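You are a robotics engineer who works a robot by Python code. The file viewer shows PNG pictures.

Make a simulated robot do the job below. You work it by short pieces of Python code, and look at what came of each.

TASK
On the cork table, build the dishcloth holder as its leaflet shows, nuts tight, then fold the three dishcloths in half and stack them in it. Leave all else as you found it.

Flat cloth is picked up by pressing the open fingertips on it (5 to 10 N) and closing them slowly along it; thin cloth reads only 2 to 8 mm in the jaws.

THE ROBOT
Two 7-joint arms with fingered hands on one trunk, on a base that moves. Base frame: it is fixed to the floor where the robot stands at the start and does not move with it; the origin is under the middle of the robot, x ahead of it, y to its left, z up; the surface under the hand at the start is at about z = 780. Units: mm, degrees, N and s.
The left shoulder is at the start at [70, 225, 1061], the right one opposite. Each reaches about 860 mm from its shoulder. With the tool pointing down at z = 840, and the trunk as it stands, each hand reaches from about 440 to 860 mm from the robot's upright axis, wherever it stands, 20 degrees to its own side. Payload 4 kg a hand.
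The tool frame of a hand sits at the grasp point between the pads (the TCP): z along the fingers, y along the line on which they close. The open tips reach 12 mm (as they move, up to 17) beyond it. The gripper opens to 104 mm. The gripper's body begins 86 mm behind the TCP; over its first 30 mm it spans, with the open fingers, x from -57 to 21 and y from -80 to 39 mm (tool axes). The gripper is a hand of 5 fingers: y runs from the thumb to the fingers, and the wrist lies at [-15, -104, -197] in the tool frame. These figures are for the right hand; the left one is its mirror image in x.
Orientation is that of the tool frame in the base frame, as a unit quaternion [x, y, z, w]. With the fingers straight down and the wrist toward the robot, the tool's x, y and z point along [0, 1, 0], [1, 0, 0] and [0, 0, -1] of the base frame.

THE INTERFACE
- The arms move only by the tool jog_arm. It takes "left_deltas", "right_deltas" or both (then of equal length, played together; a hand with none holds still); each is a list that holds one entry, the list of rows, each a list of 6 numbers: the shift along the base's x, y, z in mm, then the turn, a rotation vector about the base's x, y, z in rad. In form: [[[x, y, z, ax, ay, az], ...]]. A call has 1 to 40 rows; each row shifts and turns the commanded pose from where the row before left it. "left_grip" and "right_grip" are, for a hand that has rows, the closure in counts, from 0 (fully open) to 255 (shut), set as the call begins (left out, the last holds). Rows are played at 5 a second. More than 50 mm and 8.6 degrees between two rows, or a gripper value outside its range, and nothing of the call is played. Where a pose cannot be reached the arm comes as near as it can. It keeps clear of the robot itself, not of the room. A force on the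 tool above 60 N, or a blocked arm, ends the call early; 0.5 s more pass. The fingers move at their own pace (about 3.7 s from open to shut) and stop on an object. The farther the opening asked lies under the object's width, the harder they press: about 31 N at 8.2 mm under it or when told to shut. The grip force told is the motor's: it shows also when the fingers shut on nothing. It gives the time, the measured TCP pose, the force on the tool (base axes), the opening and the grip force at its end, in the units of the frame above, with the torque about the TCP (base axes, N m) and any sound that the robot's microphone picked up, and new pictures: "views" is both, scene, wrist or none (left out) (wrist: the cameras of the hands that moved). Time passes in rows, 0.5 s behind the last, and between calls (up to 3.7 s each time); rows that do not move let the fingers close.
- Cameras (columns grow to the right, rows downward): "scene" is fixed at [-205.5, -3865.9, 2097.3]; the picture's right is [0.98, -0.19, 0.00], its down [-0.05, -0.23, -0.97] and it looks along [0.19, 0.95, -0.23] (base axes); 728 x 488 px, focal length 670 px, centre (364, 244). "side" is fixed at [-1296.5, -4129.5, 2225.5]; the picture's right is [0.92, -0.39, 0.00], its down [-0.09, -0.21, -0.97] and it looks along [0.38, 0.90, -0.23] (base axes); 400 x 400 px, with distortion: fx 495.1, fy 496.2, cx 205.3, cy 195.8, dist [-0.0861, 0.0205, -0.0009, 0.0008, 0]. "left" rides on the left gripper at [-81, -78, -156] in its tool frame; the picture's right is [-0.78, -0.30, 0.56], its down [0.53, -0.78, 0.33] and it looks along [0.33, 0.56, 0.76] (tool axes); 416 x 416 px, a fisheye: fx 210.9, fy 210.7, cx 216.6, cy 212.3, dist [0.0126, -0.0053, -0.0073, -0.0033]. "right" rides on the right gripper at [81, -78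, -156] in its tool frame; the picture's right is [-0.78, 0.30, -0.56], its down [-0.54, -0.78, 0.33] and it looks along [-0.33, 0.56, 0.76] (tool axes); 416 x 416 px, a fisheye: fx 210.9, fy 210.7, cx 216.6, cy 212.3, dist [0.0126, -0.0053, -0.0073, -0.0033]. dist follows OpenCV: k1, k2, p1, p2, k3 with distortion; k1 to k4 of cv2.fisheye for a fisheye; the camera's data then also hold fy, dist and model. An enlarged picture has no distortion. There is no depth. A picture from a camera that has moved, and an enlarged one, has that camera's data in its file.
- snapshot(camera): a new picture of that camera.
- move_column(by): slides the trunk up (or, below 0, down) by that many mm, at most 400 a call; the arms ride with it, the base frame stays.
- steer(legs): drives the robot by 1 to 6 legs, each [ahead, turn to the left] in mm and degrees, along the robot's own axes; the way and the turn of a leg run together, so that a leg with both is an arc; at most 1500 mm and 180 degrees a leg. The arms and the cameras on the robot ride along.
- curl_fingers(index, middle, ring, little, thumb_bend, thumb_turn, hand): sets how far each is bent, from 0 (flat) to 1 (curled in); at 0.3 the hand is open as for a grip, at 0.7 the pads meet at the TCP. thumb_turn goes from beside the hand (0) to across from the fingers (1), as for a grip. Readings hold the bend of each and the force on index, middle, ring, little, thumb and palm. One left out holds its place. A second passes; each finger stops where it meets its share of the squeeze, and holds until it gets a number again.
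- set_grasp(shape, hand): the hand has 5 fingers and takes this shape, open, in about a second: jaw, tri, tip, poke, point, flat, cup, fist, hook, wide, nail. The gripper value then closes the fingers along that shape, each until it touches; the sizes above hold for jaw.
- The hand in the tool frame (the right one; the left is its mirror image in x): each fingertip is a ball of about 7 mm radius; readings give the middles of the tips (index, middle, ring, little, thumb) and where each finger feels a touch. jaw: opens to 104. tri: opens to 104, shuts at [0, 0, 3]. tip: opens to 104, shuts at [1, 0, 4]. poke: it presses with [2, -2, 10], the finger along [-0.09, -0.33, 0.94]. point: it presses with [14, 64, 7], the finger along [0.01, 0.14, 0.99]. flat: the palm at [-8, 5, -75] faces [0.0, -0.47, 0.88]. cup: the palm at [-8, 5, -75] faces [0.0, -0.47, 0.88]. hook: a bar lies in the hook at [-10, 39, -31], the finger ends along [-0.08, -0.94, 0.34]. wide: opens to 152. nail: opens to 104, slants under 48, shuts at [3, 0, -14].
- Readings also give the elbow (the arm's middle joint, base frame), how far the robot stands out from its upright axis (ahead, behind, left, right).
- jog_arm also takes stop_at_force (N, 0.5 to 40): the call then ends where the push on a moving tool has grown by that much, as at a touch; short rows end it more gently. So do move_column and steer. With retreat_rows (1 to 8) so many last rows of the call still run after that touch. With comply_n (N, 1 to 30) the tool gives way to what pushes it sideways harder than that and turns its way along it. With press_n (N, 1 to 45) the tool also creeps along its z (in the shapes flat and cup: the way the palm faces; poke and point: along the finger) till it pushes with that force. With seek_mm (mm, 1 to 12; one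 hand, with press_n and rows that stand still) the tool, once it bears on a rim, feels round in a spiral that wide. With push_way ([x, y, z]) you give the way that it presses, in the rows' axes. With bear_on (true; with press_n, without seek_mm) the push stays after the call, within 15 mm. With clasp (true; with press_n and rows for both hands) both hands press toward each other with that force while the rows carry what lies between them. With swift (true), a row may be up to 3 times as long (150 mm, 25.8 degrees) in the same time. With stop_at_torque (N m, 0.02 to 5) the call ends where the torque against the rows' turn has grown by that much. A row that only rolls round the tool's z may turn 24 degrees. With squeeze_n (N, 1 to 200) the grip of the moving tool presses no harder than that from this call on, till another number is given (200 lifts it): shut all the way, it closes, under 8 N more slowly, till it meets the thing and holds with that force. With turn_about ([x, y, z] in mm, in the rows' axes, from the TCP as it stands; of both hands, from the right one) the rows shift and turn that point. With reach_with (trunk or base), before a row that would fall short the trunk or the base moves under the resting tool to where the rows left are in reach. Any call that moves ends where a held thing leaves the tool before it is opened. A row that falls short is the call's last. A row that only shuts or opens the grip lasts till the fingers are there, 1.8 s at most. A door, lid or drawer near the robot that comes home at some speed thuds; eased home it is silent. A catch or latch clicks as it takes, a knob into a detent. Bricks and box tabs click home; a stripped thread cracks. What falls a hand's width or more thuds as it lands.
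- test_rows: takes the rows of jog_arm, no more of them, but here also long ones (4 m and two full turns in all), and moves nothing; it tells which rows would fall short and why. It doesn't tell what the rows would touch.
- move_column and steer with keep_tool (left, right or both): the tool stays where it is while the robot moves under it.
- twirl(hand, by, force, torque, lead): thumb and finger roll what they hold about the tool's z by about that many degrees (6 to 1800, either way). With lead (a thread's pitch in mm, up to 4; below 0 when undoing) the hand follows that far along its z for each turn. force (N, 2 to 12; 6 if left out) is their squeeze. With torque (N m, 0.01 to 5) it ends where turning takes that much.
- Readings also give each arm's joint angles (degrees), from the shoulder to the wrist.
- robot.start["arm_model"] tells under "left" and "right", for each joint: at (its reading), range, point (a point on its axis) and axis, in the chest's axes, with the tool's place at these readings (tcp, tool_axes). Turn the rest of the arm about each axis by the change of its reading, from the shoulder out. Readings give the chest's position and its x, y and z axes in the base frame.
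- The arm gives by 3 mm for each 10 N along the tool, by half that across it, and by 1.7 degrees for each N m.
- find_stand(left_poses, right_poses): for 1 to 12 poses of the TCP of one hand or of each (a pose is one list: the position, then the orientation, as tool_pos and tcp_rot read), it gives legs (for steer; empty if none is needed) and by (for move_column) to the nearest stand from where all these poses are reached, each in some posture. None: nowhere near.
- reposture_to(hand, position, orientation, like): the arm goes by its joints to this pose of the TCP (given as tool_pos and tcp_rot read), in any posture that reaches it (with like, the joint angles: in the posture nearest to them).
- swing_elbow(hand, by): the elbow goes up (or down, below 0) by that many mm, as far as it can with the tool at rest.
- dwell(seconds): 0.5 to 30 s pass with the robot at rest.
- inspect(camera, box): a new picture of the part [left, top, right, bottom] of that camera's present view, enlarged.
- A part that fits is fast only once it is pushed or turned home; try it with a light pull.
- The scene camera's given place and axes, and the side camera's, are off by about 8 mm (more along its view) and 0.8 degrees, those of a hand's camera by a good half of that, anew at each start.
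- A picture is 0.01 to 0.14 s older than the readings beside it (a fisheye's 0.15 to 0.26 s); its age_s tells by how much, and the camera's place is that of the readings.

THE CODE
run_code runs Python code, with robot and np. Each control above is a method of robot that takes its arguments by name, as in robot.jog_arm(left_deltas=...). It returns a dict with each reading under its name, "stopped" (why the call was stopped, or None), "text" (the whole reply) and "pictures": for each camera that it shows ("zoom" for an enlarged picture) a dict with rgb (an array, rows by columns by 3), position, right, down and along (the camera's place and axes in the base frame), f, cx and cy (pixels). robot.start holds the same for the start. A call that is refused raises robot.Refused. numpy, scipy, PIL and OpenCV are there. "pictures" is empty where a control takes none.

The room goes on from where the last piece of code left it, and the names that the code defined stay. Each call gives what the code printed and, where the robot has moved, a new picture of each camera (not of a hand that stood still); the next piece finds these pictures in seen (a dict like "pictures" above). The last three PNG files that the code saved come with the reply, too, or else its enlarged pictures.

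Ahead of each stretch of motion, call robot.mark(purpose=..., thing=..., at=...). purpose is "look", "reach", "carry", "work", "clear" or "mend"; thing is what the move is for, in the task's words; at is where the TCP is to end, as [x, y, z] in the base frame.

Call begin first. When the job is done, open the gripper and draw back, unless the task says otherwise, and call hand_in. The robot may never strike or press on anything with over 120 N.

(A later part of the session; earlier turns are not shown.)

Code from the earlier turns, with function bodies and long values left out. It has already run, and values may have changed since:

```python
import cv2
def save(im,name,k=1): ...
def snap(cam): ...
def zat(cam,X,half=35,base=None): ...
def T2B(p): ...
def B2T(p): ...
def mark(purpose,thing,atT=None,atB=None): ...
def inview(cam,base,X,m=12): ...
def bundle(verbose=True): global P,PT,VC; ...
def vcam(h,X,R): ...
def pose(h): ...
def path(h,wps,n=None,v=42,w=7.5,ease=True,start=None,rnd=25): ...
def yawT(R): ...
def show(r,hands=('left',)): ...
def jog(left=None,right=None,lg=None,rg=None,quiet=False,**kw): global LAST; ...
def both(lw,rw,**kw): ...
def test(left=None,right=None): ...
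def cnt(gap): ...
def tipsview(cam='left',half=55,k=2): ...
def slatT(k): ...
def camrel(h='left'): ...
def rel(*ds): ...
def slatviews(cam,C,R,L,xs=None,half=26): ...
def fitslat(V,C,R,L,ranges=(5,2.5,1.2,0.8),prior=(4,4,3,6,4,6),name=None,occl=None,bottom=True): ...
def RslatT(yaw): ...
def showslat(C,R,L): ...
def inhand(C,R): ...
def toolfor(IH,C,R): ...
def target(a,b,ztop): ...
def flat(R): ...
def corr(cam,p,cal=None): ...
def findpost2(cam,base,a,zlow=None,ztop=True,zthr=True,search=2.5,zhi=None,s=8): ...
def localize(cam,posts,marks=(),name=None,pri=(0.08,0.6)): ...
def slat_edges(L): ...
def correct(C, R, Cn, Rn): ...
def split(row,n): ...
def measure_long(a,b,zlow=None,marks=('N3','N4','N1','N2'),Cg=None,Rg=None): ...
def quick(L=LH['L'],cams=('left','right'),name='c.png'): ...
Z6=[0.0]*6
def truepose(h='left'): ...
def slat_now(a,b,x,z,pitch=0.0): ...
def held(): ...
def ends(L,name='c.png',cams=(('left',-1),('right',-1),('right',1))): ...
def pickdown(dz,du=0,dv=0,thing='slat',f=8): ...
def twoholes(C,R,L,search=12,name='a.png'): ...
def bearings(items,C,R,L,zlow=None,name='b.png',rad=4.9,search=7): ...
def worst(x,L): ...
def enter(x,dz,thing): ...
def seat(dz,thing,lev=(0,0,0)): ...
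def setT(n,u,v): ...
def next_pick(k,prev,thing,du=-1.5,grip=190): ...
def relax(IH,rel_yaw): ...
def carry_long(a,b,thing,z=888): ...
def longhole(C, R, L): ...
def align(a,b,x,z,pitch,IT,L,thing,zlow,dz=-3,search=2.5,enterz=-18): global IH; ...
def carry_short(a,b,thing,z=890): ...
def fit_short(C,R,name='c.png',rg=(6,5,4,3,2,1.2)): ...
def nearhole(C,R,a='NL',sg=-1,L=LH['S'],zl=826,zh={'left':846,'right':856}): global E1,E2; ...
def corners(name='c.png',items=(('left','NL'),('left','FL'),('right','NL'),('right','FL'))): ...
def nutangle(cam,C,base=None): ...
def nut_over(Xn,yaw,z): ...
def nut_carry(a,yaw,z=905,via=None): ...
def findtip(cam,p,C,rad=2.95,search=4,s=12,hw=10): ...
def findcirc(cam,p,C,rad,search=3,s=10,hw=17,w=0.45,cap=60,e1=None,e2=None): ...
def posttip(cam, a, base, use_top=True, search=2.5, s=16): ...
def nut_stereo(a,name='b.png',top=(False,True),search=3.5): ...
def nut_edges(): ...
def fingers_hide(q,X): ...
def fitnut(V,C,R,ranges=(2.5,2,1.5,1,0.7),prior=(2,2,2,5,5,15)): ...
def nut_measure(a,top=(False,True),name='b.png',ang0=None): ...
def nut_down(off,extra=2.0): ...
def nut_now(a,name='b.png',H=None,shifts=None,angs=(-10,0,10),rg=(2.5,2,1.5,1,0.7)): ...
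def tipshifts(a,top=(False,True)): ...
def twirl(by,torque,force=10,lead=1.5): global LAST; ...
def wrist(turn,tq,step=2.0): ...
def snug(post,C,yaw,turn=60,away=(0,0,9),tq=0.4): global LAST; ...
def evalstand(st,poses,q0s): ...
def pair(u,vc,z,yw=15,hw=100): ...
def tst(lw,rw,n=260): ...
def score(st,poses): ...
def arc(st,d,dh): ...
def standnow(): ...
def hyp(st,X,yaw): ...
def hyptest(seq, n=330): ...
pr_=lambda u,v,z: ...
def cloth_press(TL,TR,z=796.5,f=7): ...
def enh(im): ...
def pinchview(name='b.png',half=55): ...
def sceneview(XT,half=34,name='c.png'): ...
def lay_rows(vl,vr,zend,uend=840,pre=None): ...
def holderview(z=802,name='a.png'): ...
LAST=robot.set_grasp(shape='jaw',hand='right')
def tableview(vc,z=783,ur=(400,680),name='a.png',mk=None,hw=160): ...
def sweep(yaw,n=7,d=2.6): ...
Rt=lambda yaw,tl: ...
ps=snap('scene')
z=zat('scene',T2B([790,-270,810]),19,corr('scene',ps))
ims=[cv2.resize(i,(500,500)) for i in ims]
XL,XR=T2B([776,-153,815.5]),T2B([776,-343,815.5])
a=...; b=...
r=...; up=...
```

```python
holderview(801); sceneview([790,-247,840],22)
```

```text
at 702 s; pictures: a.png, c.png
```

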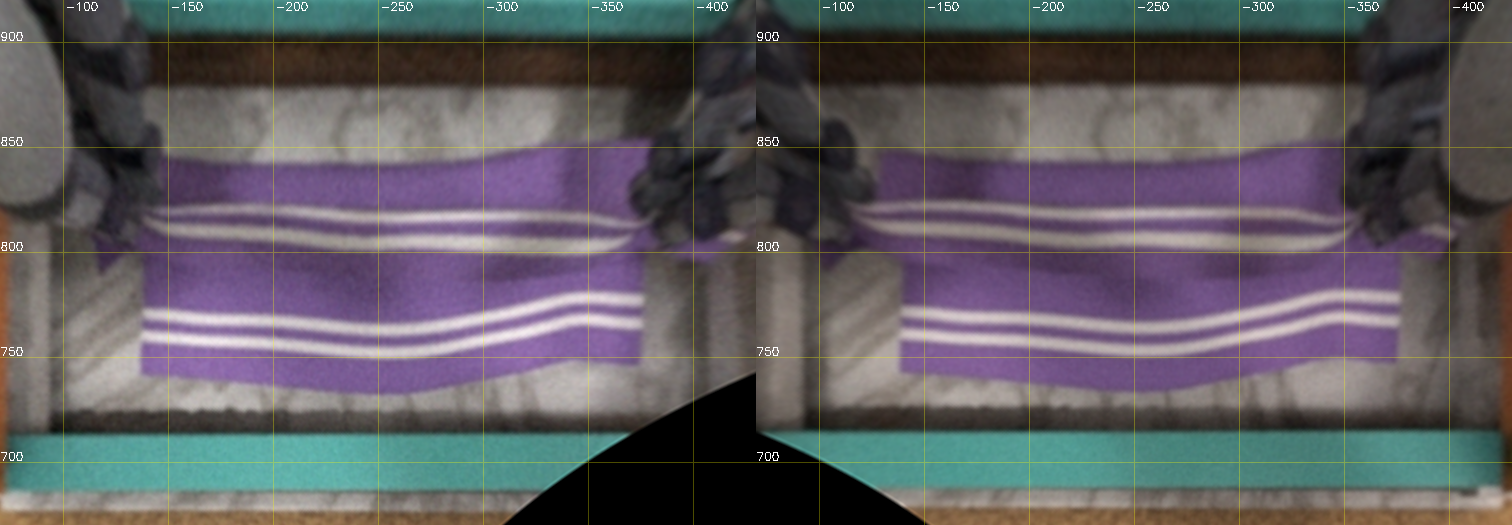

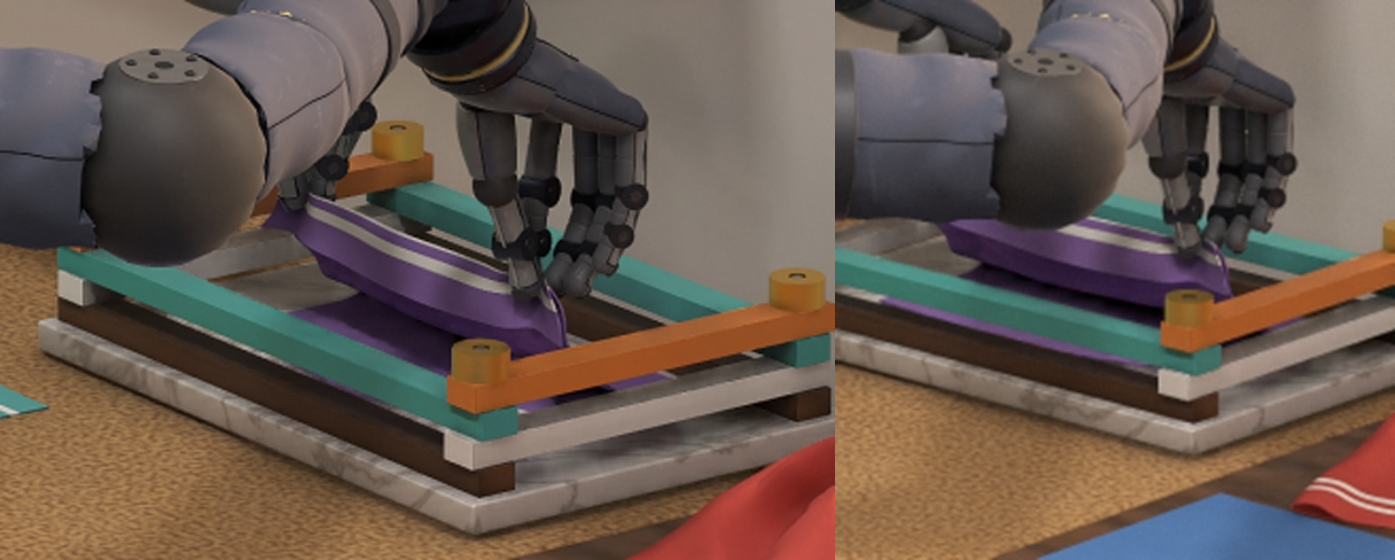

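```python
show(LAST,('left','right'))
pl=snap('left'); pr=snap('right')
save(np.hstack([cv2.resize(pl['rgb'],(700,700)),cv2.resize(pr['rgb'],(700,700))]),'a.png')
holderview(802,'b.png')
sceneview([700,-200,850],60,'c.png')
print(standnow())
```

```text
t 702.1 stopped None []
left T [ 784.5 -155.2  872.7] yaw -12.14 zax [ 0.036  0.001 -0.999] F [-0.   0.8  0.3] gap 0.0 gf 20.3 ff [0.1, 0.0, 0.1, 0.1, 0.0, 0.0]
   tips [[-6.1, 4.7, 4.8], [9.9, 2.7, 4.4], [26.8, 0.2, -0.4], [43.0, 1.8, -11.9], [-0.6, -6.5, 3.8]] q [100.0, 29.0, -102.0, 97.0, 59.0, -71.0, 79.0] elb [ 613.  182. 1109.] chestz 1062.7
right T [ 784.6 -341.2  873. ] yaw 11.83 zax [ 0.031 -0.    -1.   ] F [ 0.4  0.1 -0.3] gap 0.0 gf 20.0 ff [0.0, 0.0, 0.0, 0.0, 0.0, 0.1]
   tips [[6.0, 2.9, 4.1], [-11.0, 2.7, 3.7], [-28.0, -1.0, 1.2], [-41.9, 2.4, -11.3], [-0.6, -7.5, 3.8]] q [85.0, 31.0, -82.0, 82.0, -112.0, 60.0, -153.0] elb [ 415. -539. 1041.] chestz 1062.7
(np.float64(164.7881405014583), np.float64(-78.85657074760246), np.float64(-15.0854283261032), np.float64(-0.2999999999999545))
at 702 s; pictures: a.png, b.png, c.png
```

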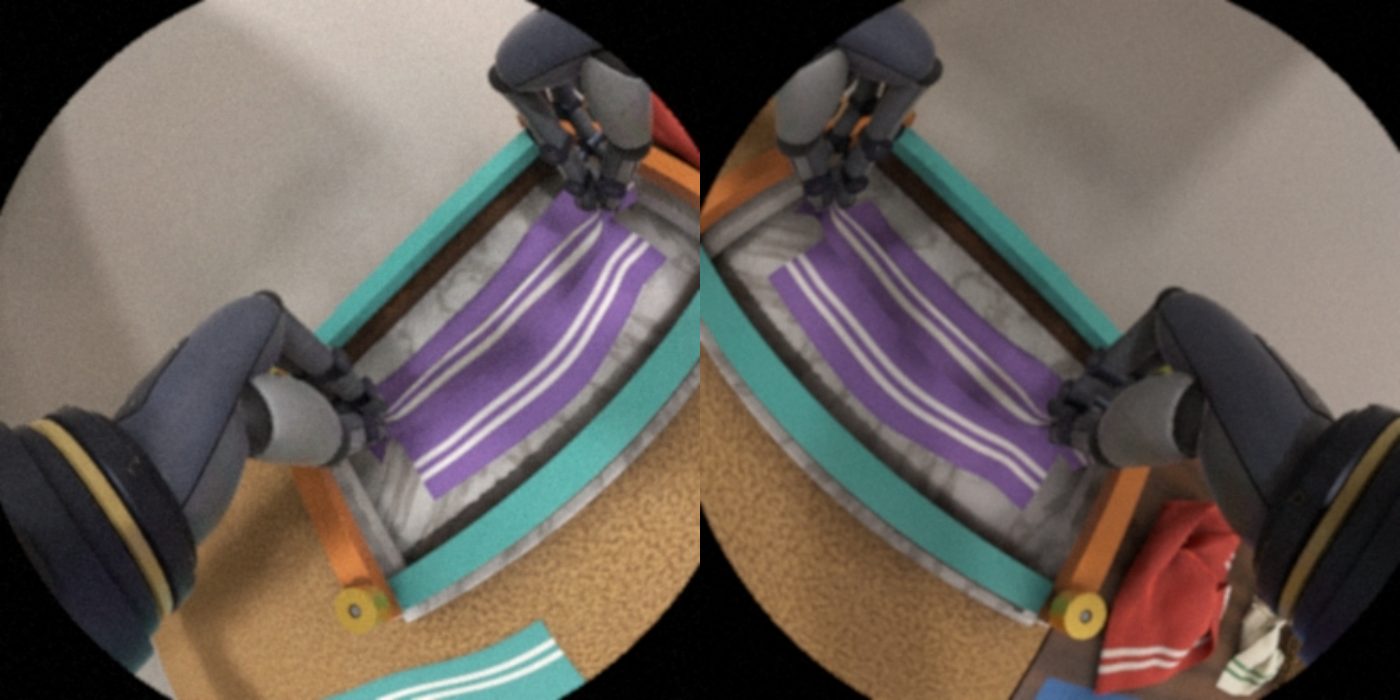

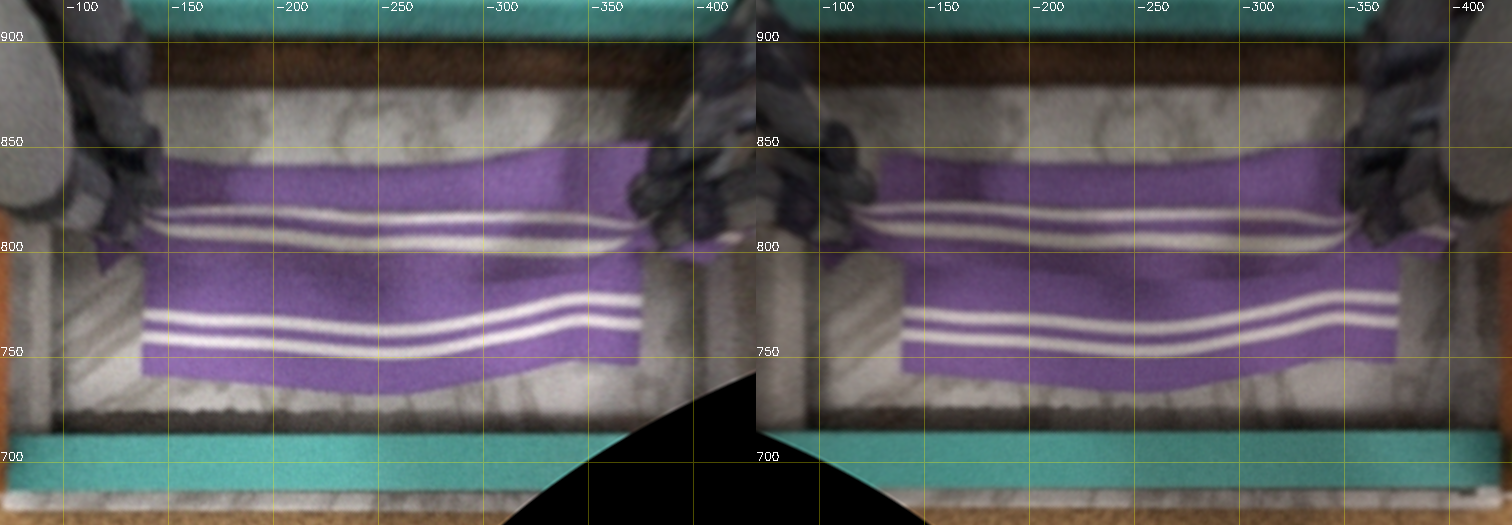

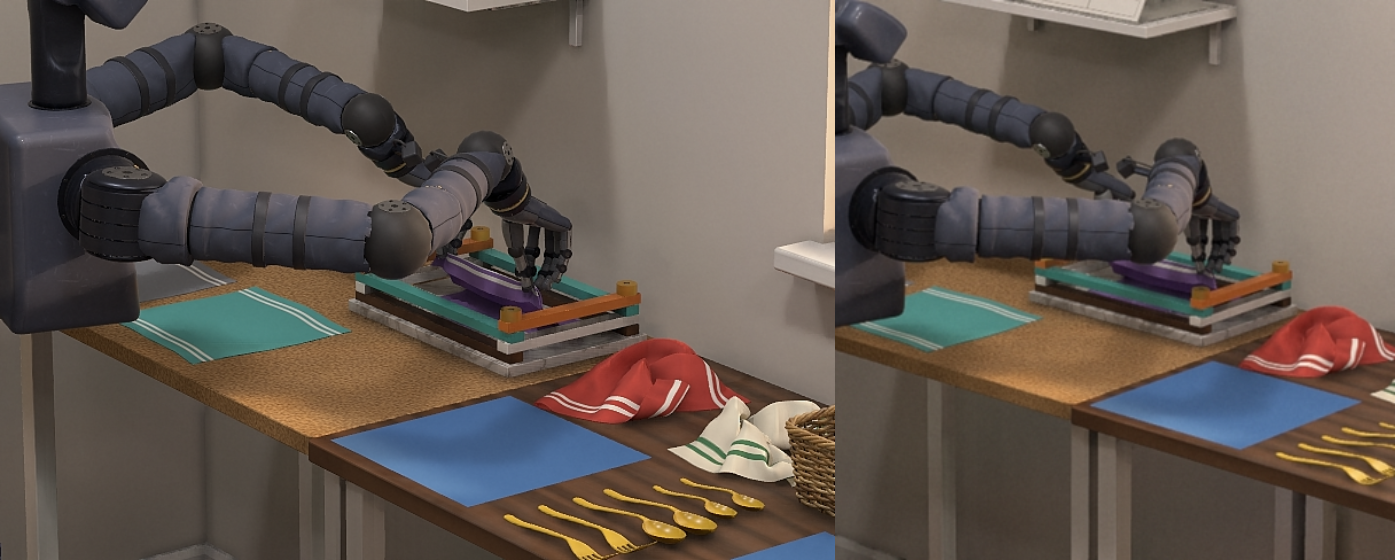

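```python
def pts2(pts,hw=93,**kw):
    lw=[(T2B([u,vc+hw,z]),None) for u,vc,z in pts]; rw=[(T2B([u,vc-hw,z]),None) for u,vc,z in pts]
    return both(lw,rw,**kw)
P1=[(790,-248,930),(760,-248,1010),(725,-252,1056),(670,-280,1056),(652,-298,1025)]
P2=[(645,-298,995),(600,-298,945),(520,-298,865),(478,-298,822),(468,-298,808)]
a,b=pts2(P1+P2,v=40,rnd=20); print(len(a)); test(a,b)
```

```text
17
right hand would fall short: row 16, 17 (row 16: joint 4 at its end (1 is at the shoulder); short by 10.0 mm and 0.0 degrees; the last pose is in reach with the trunk moved by 50.0 mm; with reach_with the robot looks for a place from which the rows are in reach)
left fingertips at the last pose, as now bent (base frame): [[517.0, -11.0, 803.0], [512.0, 5.0, 805.0], [506.0, 21.0, 809.0], [504.0, 37.0, 821.0], [504.0, -7.0, 804.0]]
right fingertips at the last pose, as now bent (base frame): [[583.0, -170.0, 804.0], [593.0, -184.0, 804.0], [599.0, -200.0, 807.0], [609.0, -210.0, 820.0], [578.0, -182.0, 804.0]]
at 702 s; pictures: scene, side
```

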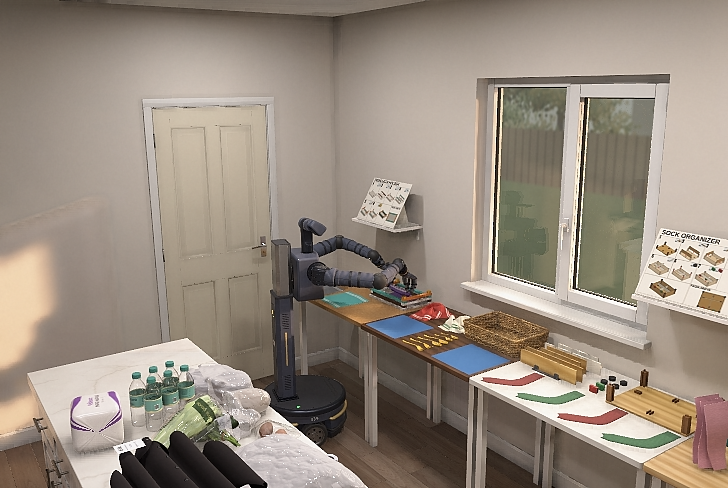

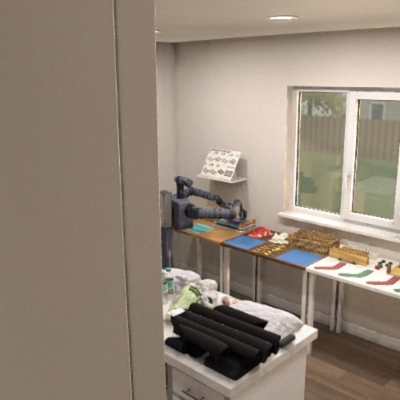

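```python
def pts3(pts,hw=93,yw=12,**kw):
    lw=[(T2B([u,vc+hw,z]),Rt(-yw,t)) for u,vc,z,t in pts]; rw=[(T2B([u,vc-hw,z]),Rt(yw,t)) for u,vc,z,t in pts]
    return both(lw,rw,**kw)
print(B2T(Rt(12,10)[:,2]))
P1=[(790,-248,930,-2),(760,-248,1010,-2),(725,-252,1056,-2),(670,-280,1056,-2),(652,-298,1025,-2)]
for tl in (8,14,18):
    P2=[(645,-298,995,-1),(600,-298,945,2),(520,-298,868,tl*0.7),(468,-298,826,tl),(452,-298,812,tl)]
    a,b=pts3(P1+P2,v=40,rnd=20); print(tl,len(a)); test(a,b)
```

```text
[-1.73648178e-01  9.05505062e-19 -9.84807753e-01]
8 17
every row is in reach
left fingertips at the last pose, as now bent (base frame): [[502.0, -18.0, 807.0], [497.0, -2.0, 808.0], [491.0, 14.0, 811.0], [492.0, 31.0, 823.0], [489.0, -14.0, 809.0]]
right fingertips at the last pose, as now bent (base frame): [[568.0, -177.0, 808.0], [578.0, -190.0, 807.0], [584.0, -207.0, 810.0], [596.0, -216.0, 822.0], [563.0, -189.0, 809.0]]
14 17
every row is in reach
left fingertips at the last pose, as now bent (base frame): [[501.0, -18.0, 807.0], [496.0, -3.0, 807.0], [491.0, 14.0, 811.0], [493.0, 31.0, 821.0], [489.0, -14.0, 810.0]]
right fingertips at the last pose, as now bent (base frame): [[567.0, -177.0, 807.0], [577.0, -191.0, 807.0], [584.0, -207.0, 810.0], [597.0, -215.0, 821.0], [563.0, -189.0, 810.0]]
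18 17
every row is in reach
left fingertips at the last pose, as now bent (base frame): [[501.0, -18.0, 806.0], [496.0, -3.0, 807.0], [491.0, 14.0, 810.0], [493.0, 31.0, 820.0], [489.0, -14.0, 811.0]]
right fingertips at the last pose, as now bent (base frame): [[567.0, -177.0, 807.0], [577.0, -191.0, 806.0], [584.0, -207.0, 809.0], [598.0, -215.0, 820.0], [563.0, -189.0, 810.0]]
at 702 s; pictures: scene, side
```

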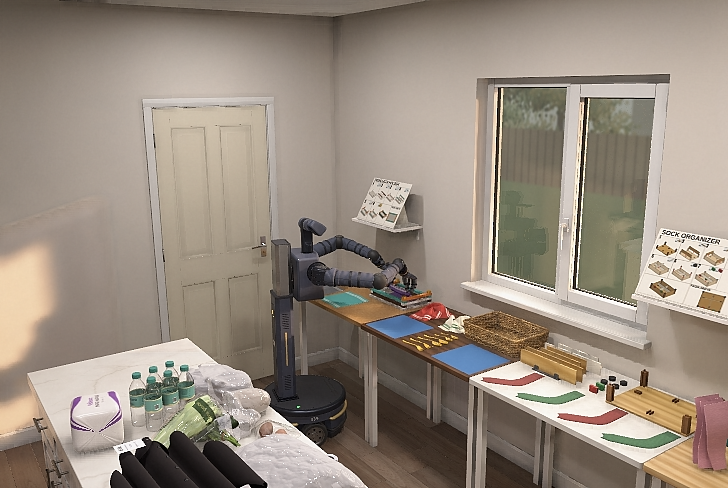

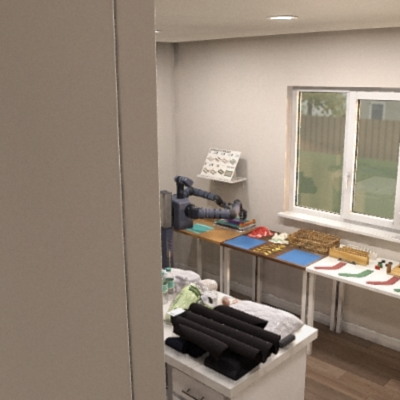

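```python
mark('mend','purple dishcloth',[652,-205,1025])
a,b=pts3(P1,v=24,rnd=20); print(len(a))
r=jog(a,b)
```

```text
15
t 705.6 stopped None []
left T [ 652.  -205.2 1025.4] yaw -12.14 zax [ 0.036  0.001 -0.999] F [-0.   1.   0.7] gap 0.0 gf 20.4 ff [0.0, 0.0, 0.0, 0.0, 0.1, 0.0]
   tips [[-6.1, 4.7, 4.8], [9.9, 2.7, 4.4], [26.8, 0.2, -0.4], [43.0, 1.8, -11.9], [-0.6, -6.5, 3.8]] q [117.0, 20.0, -91.0, 106.0, 78.0, -90.0, 88.0] elb [ 588.  139. 1206.] chestz 1062.2
right T [ 652.2 -390.9 1024.7] yaw 11.83 zax [ 0.039 -0.004 -0.999] F [-0.6 -0.2  0.1] gap 0.0 gf 19.6 ff [0.0, 0.0, 0.1, 0.0, 0.1, 0.1]
   tips [[6.0, 2.9, 4.1], [-11.0, 2.7, 3.7], [-28.0, -1.0, 1.2], [-41.9, 2.4, -11.3], [-0.6, -7.5, 3.8]] q [98.0, 51.0, -72.0, 106.0, -98.0, 78.0, -151.0] elb [ 322. -607. 1100.] chestz 1062.2
at 706 s; pictures: scene, right, left, side
```

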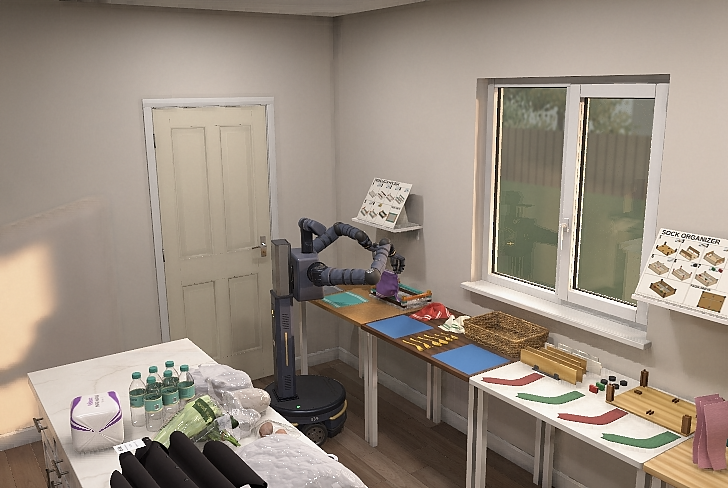

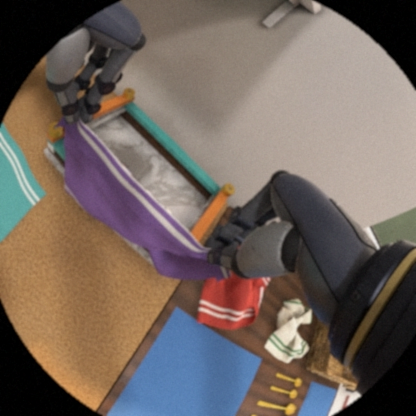

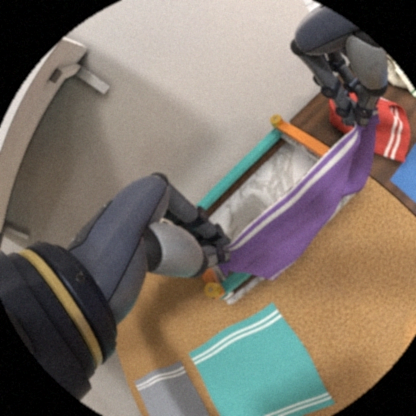

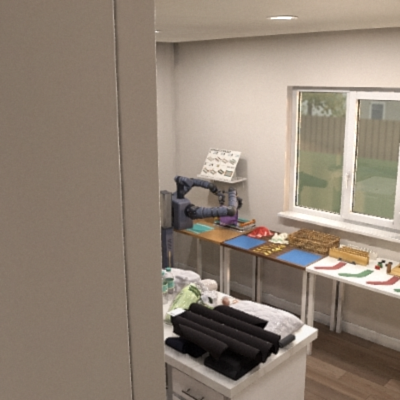

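```python
pl=snap('left'); pr=snap('right')
save(np.hstack([cv2.resize(pl['rgb'],(700,700)),cv2.resize(pr['rgb'],(700,700))]),'a.png')
sceneview([650,-280,900],55,'c.png')
```

```text
at 706 s; pictures: a.png, c.png
```

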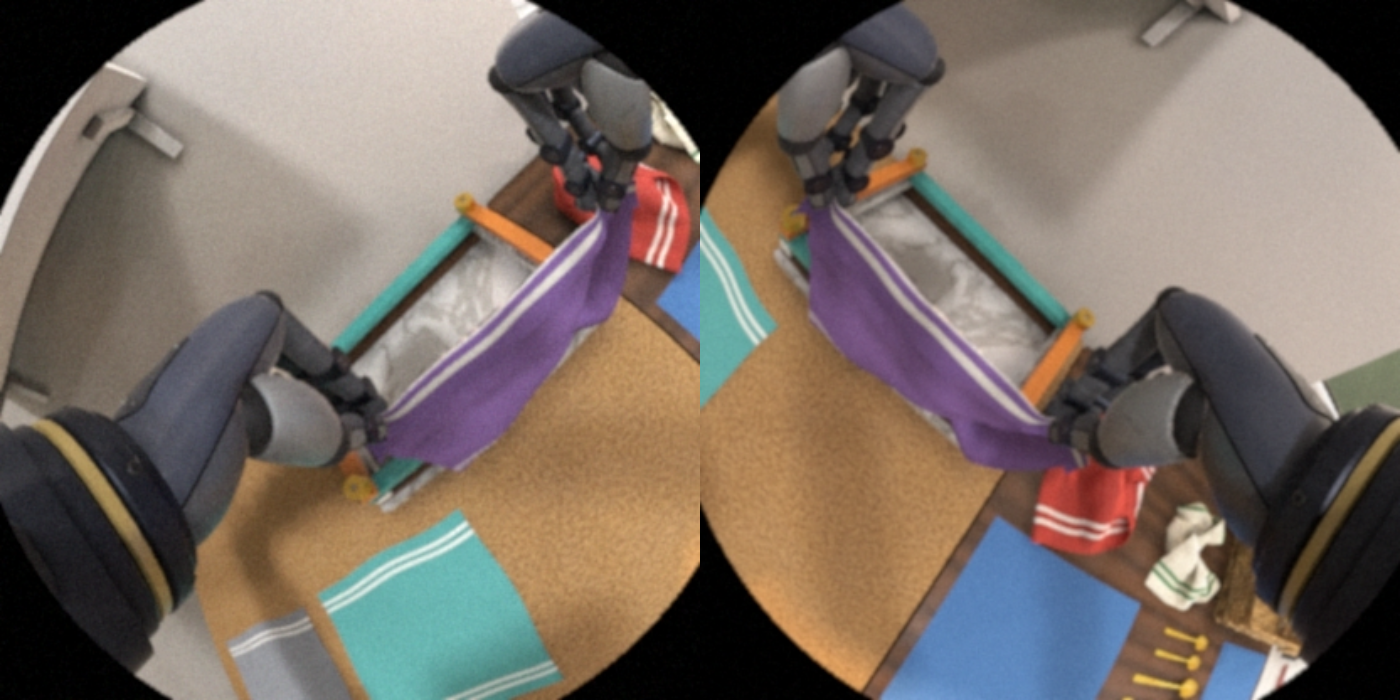

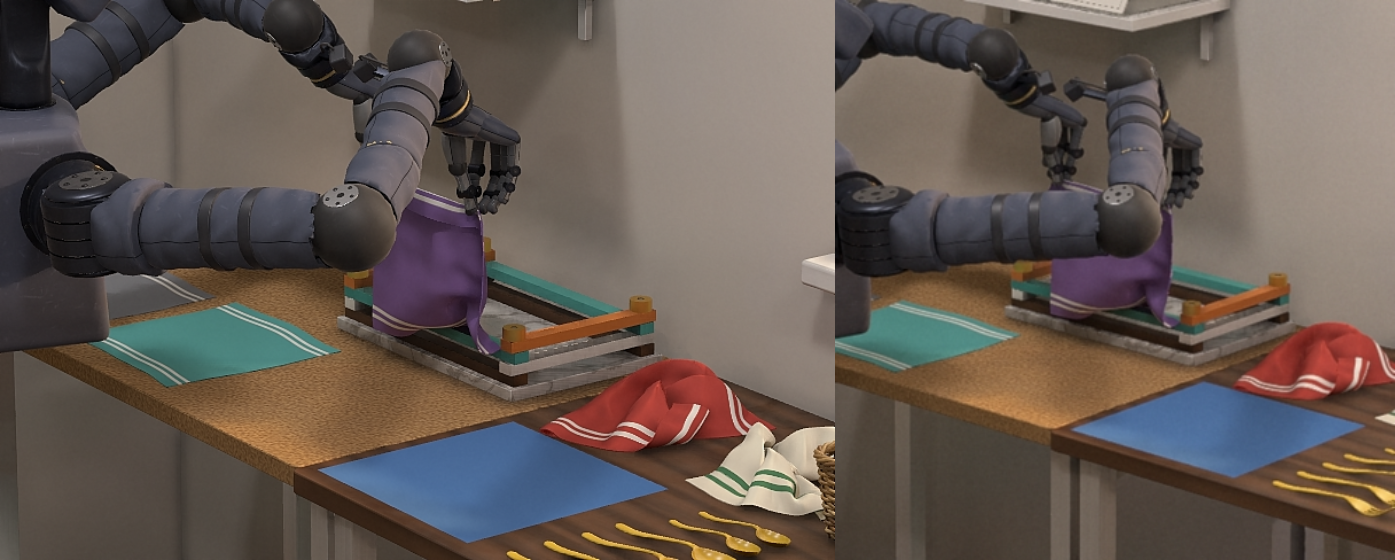

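```python
P2=[(612,-298,1005,0),(575,-298,950,3),(510,-298,872,8),(462,-298,828,12),(444,-298,813,12)]
a,b=pts3(P2,v=22,rnd=20); print(len(a)); t=test(a,b)
if t['text'].startswith('every'):
    mark('mend','purple dishcloth',[444,-205,813])
    r=jog(a,b)
```

```text
16
every row is in reach
left fingertips at the last pose, as now bent (base frame): [[494.0, -21.0, 807.0], [489.0, -5.0, 808.0], [484.0, 11.0, 812.0], [485.0, 28.0, 822.0], [482.0, -17.0, 810.0]]
right fingertips at the last pose, as now bent (base frame): [[560.0, -180.0, 809.0], [570.0, -194.0, 808.0], [577.0, -210.0, 811.0], [590.0, -219.0, 823.0], [555.0, -192.0, 811.0]]
t 709.7 stopped None []
left T [ 444.2 -205.6  812.6] yaw -11.93 zax [-0.209 -0.004 -0.978] F [ 0.2  1.1 -0.2] gap 0.0 gf 20.0 ff [0.0, 0.1, 0.0, 0.0, 0.0, 0.0]
   tips [[-6.1, 4.7, 4.8], [9.1, 3.7, 4.0], [26.8, 0.2, -0.4], [43.0, 1.8, -11.9], [-0.3, -5.7, 3.6]] q [98.0, 4.0, -103.0, 130.0, 67.0, -90.0, 133.0] elb [ 608.   37. 1103.] chestz 1062.2
right T [ 444.5 -391.3  813.2] yaw 12.45 zax [-0.209  0.003 -0.978] F [ 0.5 -0.6  0.3] gap 0.0 gf 20.1 ff [0.1, 0.0, 0.1, 0.1, 0.1, 0.1]
   tips [[7.1, 3.2, 4.0], [-11.6, 3.2, 4.4], [-28.0, -1.0, 1.2], [-41.9, 2.4, -11.3], [-0.8, -5.4, 4.1]] q [75.0, 79.0, -84.0, 142.0, -112.0, 66.0, -140.0] elb [ 166. -644. 1044.] chestz 1062.2
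at 710 s; pictures: scene, right, left, side
```

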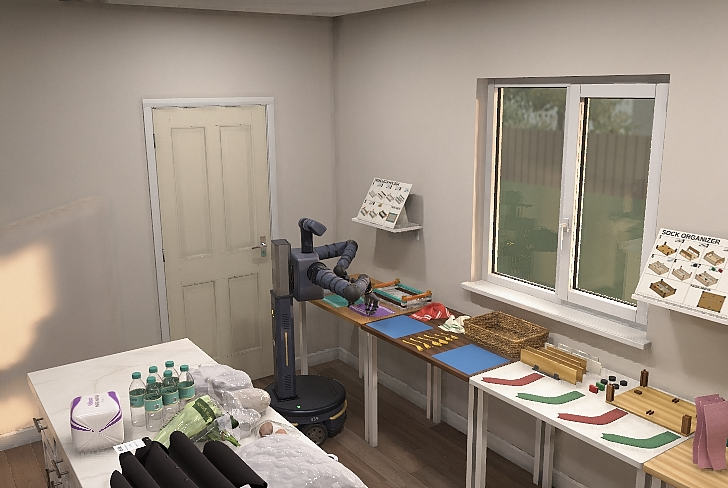

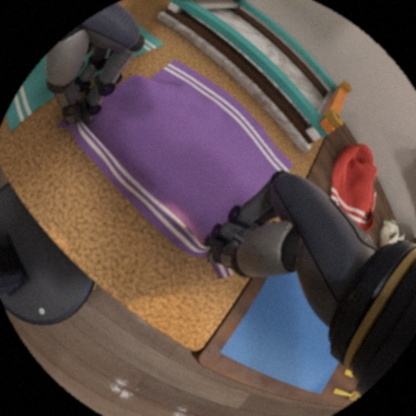

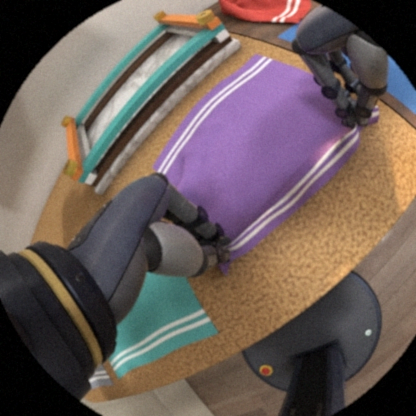

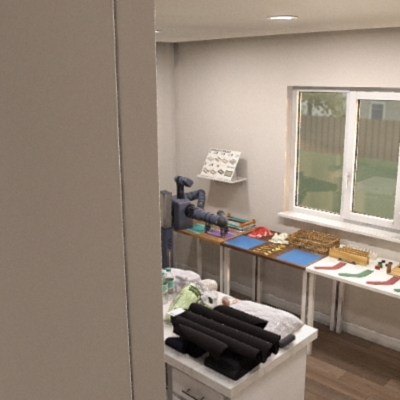

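```python
tableview(-298,783,(390,700),'a.png')
sceneview([560,-298,800],45,'c.png')
```

```text
at 710 s; pictures: a.png, c.png
```

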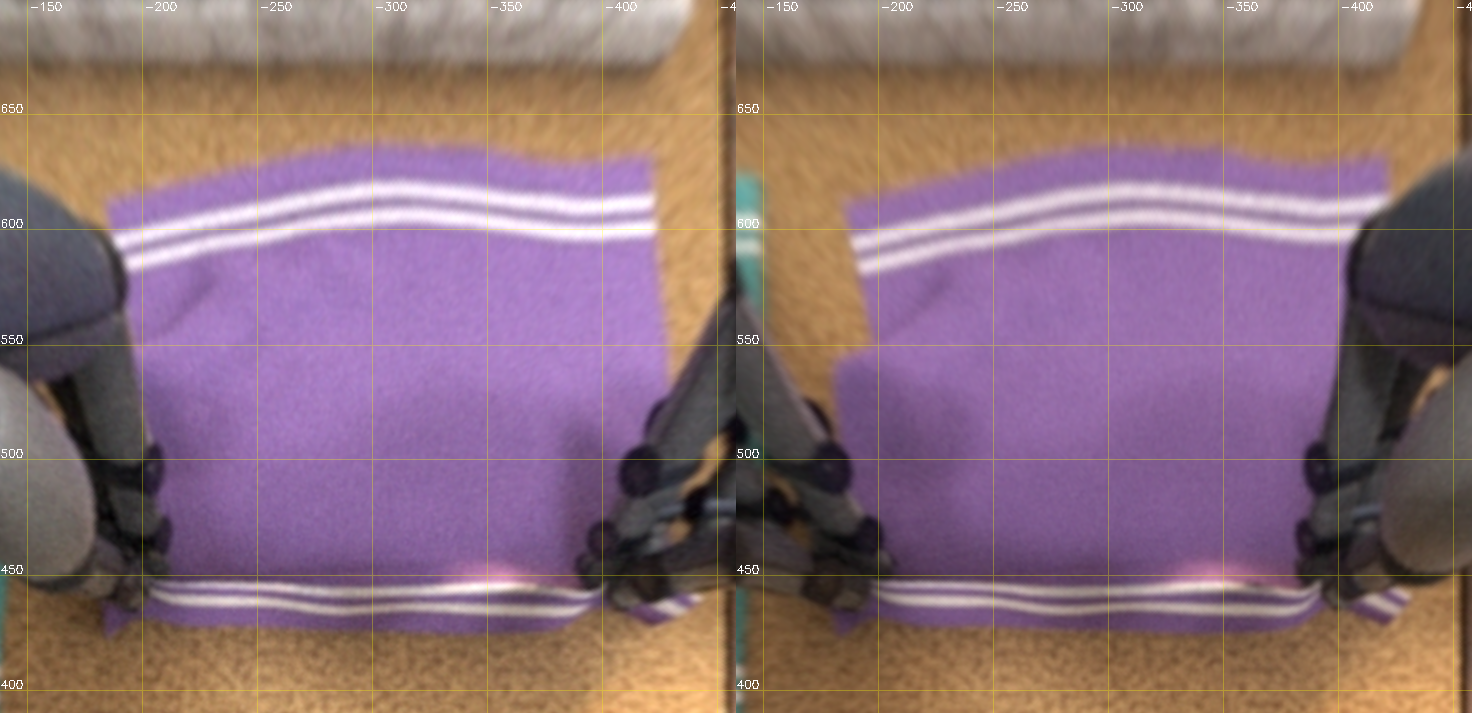

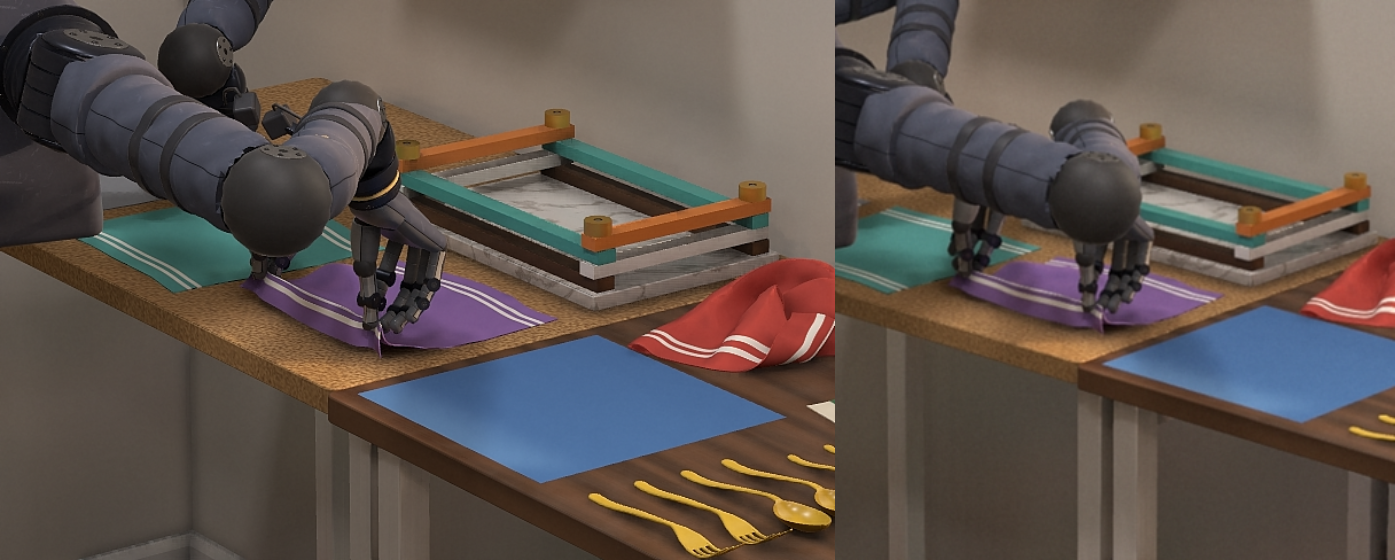

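```python
for tl in (18,22,26):
    P3=[(425,-298,815,12+(tl-12)*0.5),(405,-298,812,tl)]
    a,b=pts3(P3,v=10,rnd=0); print(tl,len(a)); t=test(a,b)
    if t['text'].startswith('every'): break
```

```text
18 6
right hand would fall short: row 4, 6 (row 4: joint 4 at its end (1 is at the shoulder); short by 7.0 mm and 1.0 degrees; the last pose is in reach with the trunk moved by 50.0 mm; with reach_with the robot looks for a place from which the rows are in reach)
left fingertips at the last pose, as now bent (base frame): [[457.0, -36.0, 806.0], [453.0, -20.0, 807.0], [448.0, -4.0, 811.0], [450.0, 14.0, 820.0], [446.0, -31.0, 810.0]]
right fingertips at the last pose, as now bent (base frame): [[523.0, -195.0, 808.0], [532.0, -210.0, 806.0], [540.0, -225.0, 810.0], [554.0, -234.0, 820.0], [520.0, -206.0, 810.0]]
22 6
every row is in reach
left fingertips at the last pose, as now bent (base frame): [[457.0, -36.0, 806.0], [453.0, -20.0, 806.0], [447.0, -4.0, 810.0], [450.0, 14.0, 819.0], [446.0, -32.0, 811.0]]
right fingertips at the last pose, as now bent (base frame): [[522.0, -195.0, 808.0], [532.0, -210.0, 806.0], [540.0, -225.0, 810.0], [555.0, -233.0, 819.0], [520.0, -206.0, 811.0]]
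at 710 s; pictures: scene, side
```

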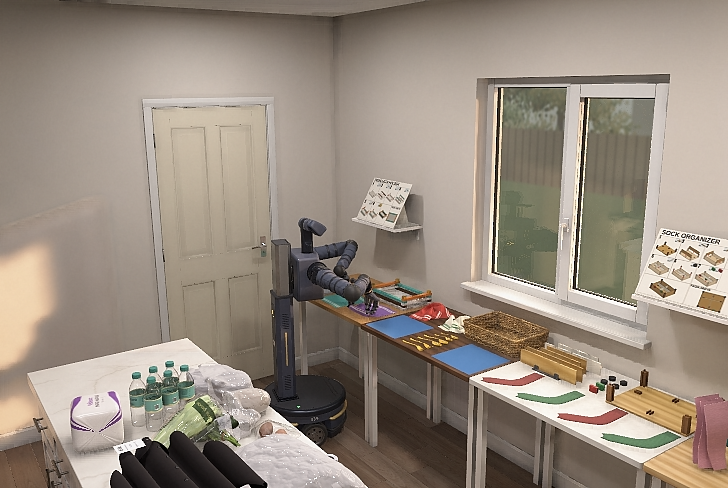

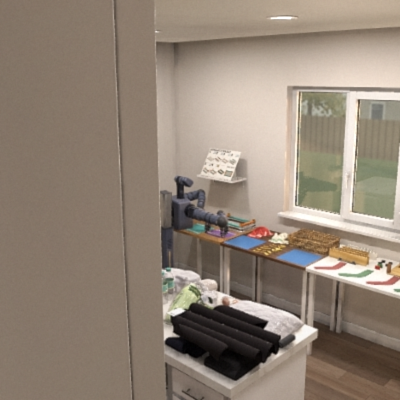

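```python
mark('mend','purple dishcloth',[405,-205,812])
r=jog(a,b)
```

```text
t 711.3 stopped None []
left T [ 405.4 -204.9  812.5] yaw -12.92 zax [-0.379  0.002 -0.925] F [ 0.1  1.2 -0.9] gap 0.0 gf 19.7 ff [0.0, 0.0, 0.0, 0.1, 0.1, 0.1]
   tips [[-6.1, 4.7, 4.8], [9.1, 3.7, 4.0], [26.8, 0.2, -0.4], [43.0, 1.8, -11.9], [-0.3, -5.7, 3.6]] q [95.0, 5.0, -99.0, 130.0, 74.0, -86.0, 132.0] elb [ 611.   42. 1087.] chestz 1061.1
right T [ 405.1 -391.2  812.4] yaw 13.09 zax [-0.372 -0.002 -0.928] F [0.  0.1 0.3] gap 0.0 gf 20.0 ff [0.0, 0.0, 0.0, 0.0, 0.1, 0.1]
   tips [[7.1, 3.2, 4.0], [-11.6, 3.2, 4.4], [-28.0, -1.0, 1.2], [-41.9, 2.4, -11.3], [-0.8, -5.4, 4.1]] q [76.0, 80.0, -83.0, 143.0, -103.0, 73.0, -142.0] elb [ 165. -645. 1045.] chestz 1061.1
at 711 s; pictures: scene, right, left, side
```

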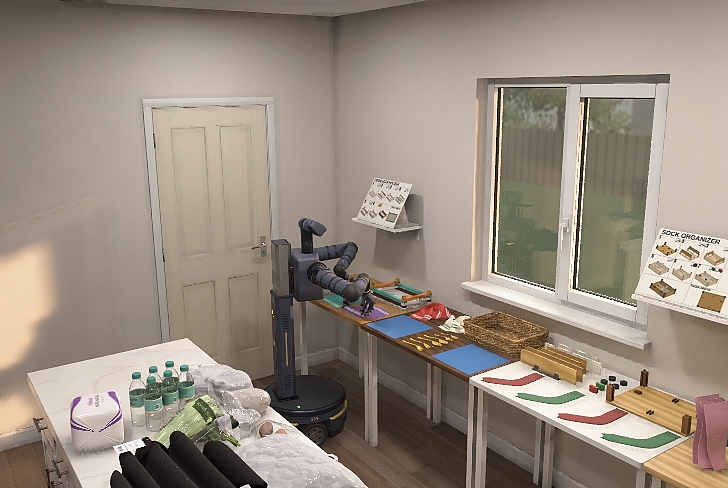

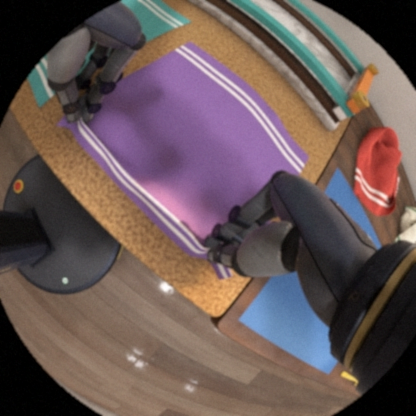

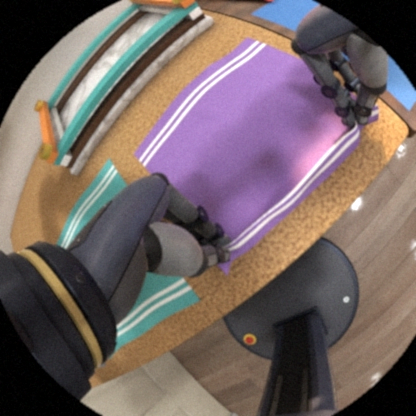

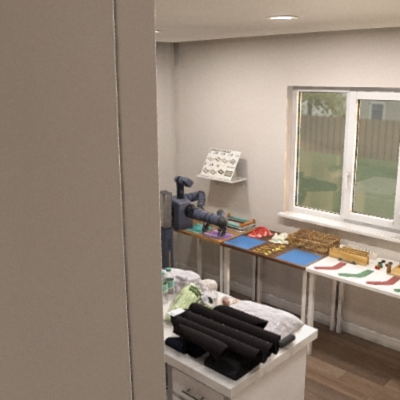

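```python
tableview(-298,783,(350,680),'a.png')
sceneview([500,-298,800],40,'c.png')
```

```text
at 712 s; pictures: a.png, c.png
```

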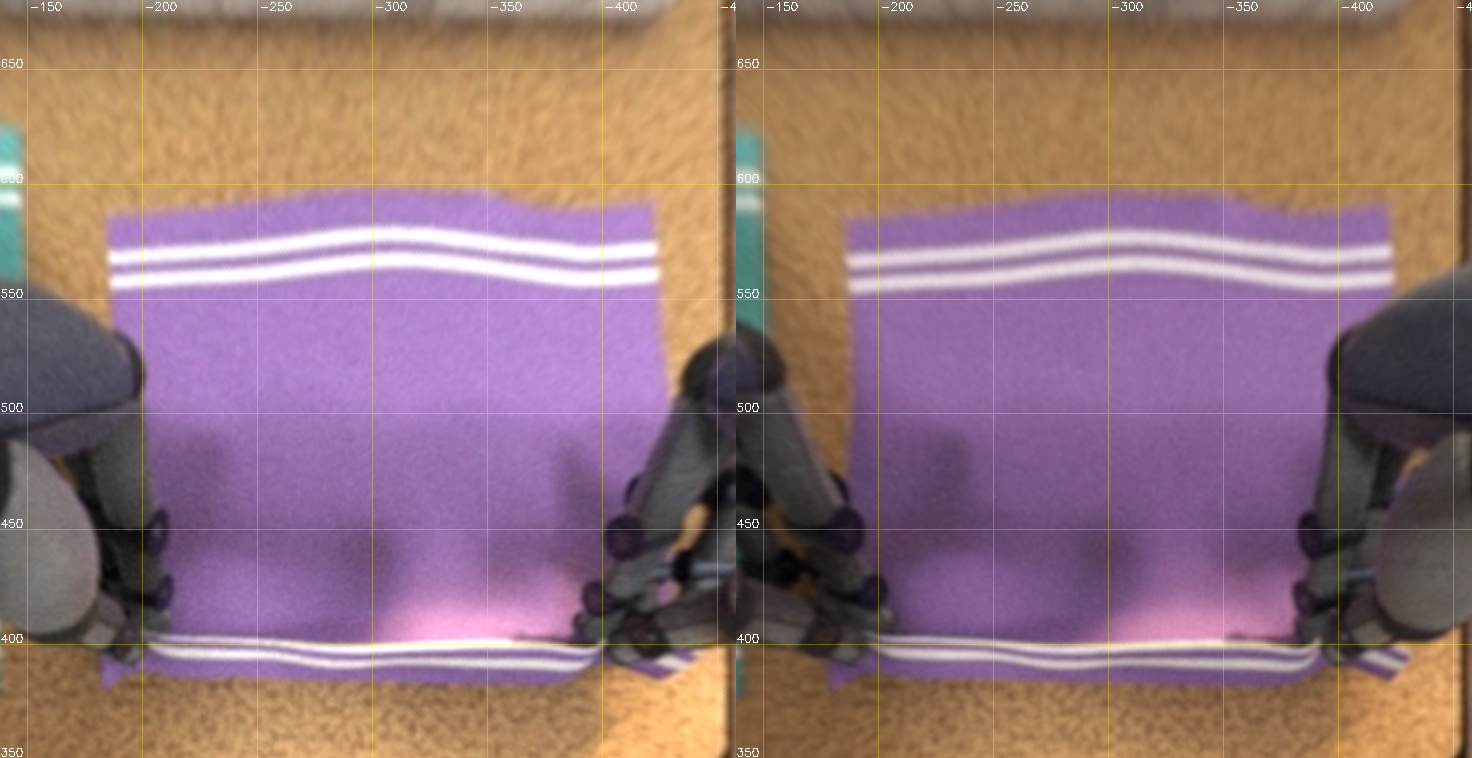

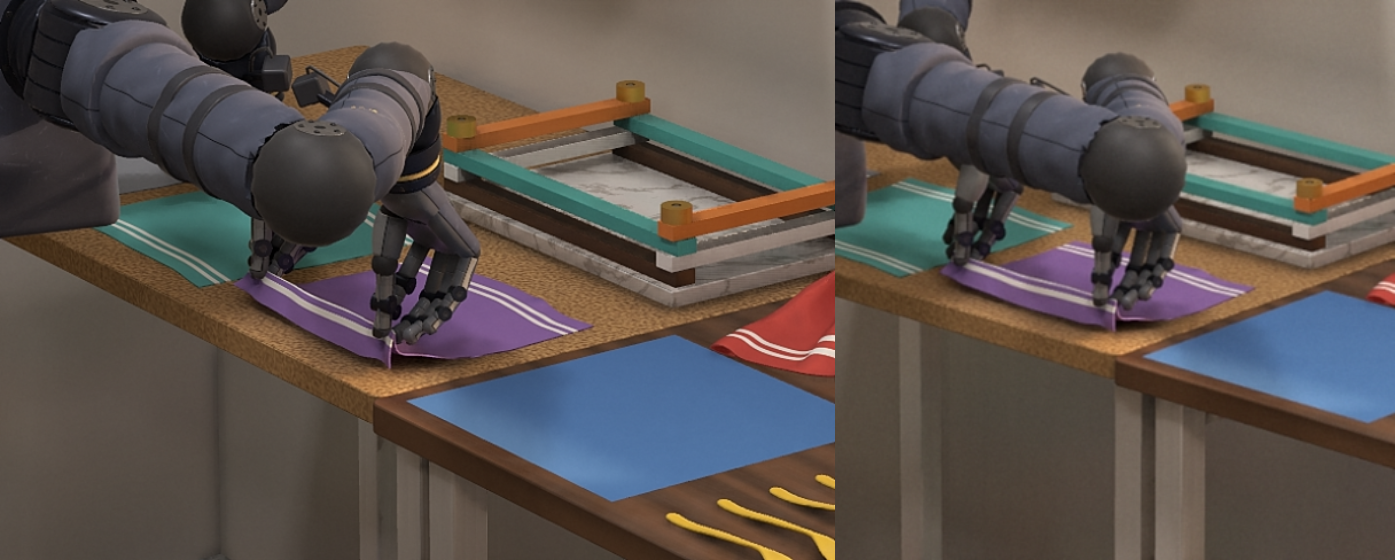

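```python
st=standnow()
for dz in (0,20,40):
  for d in (0,-20,-40):
    s=arc(st,d,0); s=(s[0],s[1],s[2],dz)
    print(dz,d,np.round(score(s,pr_(468,-303,792)),1),np.round(score(s,pr_(468,-303,850)),1),np.round(score(s,pr_(845,-248,821)),1))
```

```text
0 0 [  0.   1. 130. 143.] [  4.4   0.  132.  144. ] [ 0. 10. 59. 81.]
0 -20 [  0.   5. 128. 139.] [  0.   3. 130. 141.] [ 0.  4. 50. 75.]
0 -40 [  0.   8. 126. 136.] [  0.   6. 128. 138.] [ 6.5  0.  43.  69. ]
20 0 [  0.   2. 129. 142.] [  2.6   0.  132.  144. ] [ 0. 10. 58. 81.]
20 -20 [  0.   6. 127. 138.] [  0.   3. 130. 141.] [ 0.  3. 49. 75.]
20 -40 [  0.   9. 125. 135.] [  0.   7. 127. 137.] [ 7.2  0.  42.  68. ]
40 0 [  0.   4. 128. 140.] [  0.   0. 131. 144.] [ 0. 11. 57. 80.]
40 -20 [  0.   7. 126. 137.] [  0.   4. 129. 140.] [ 0.  3. 48. 74.]
40 -40 [  0.  11. 123. 133.] [  0.   7. 127. 137.] [ 8.2  0.  42.  67. ]
at 712 s; pictures: none, as the robot has not moved
```

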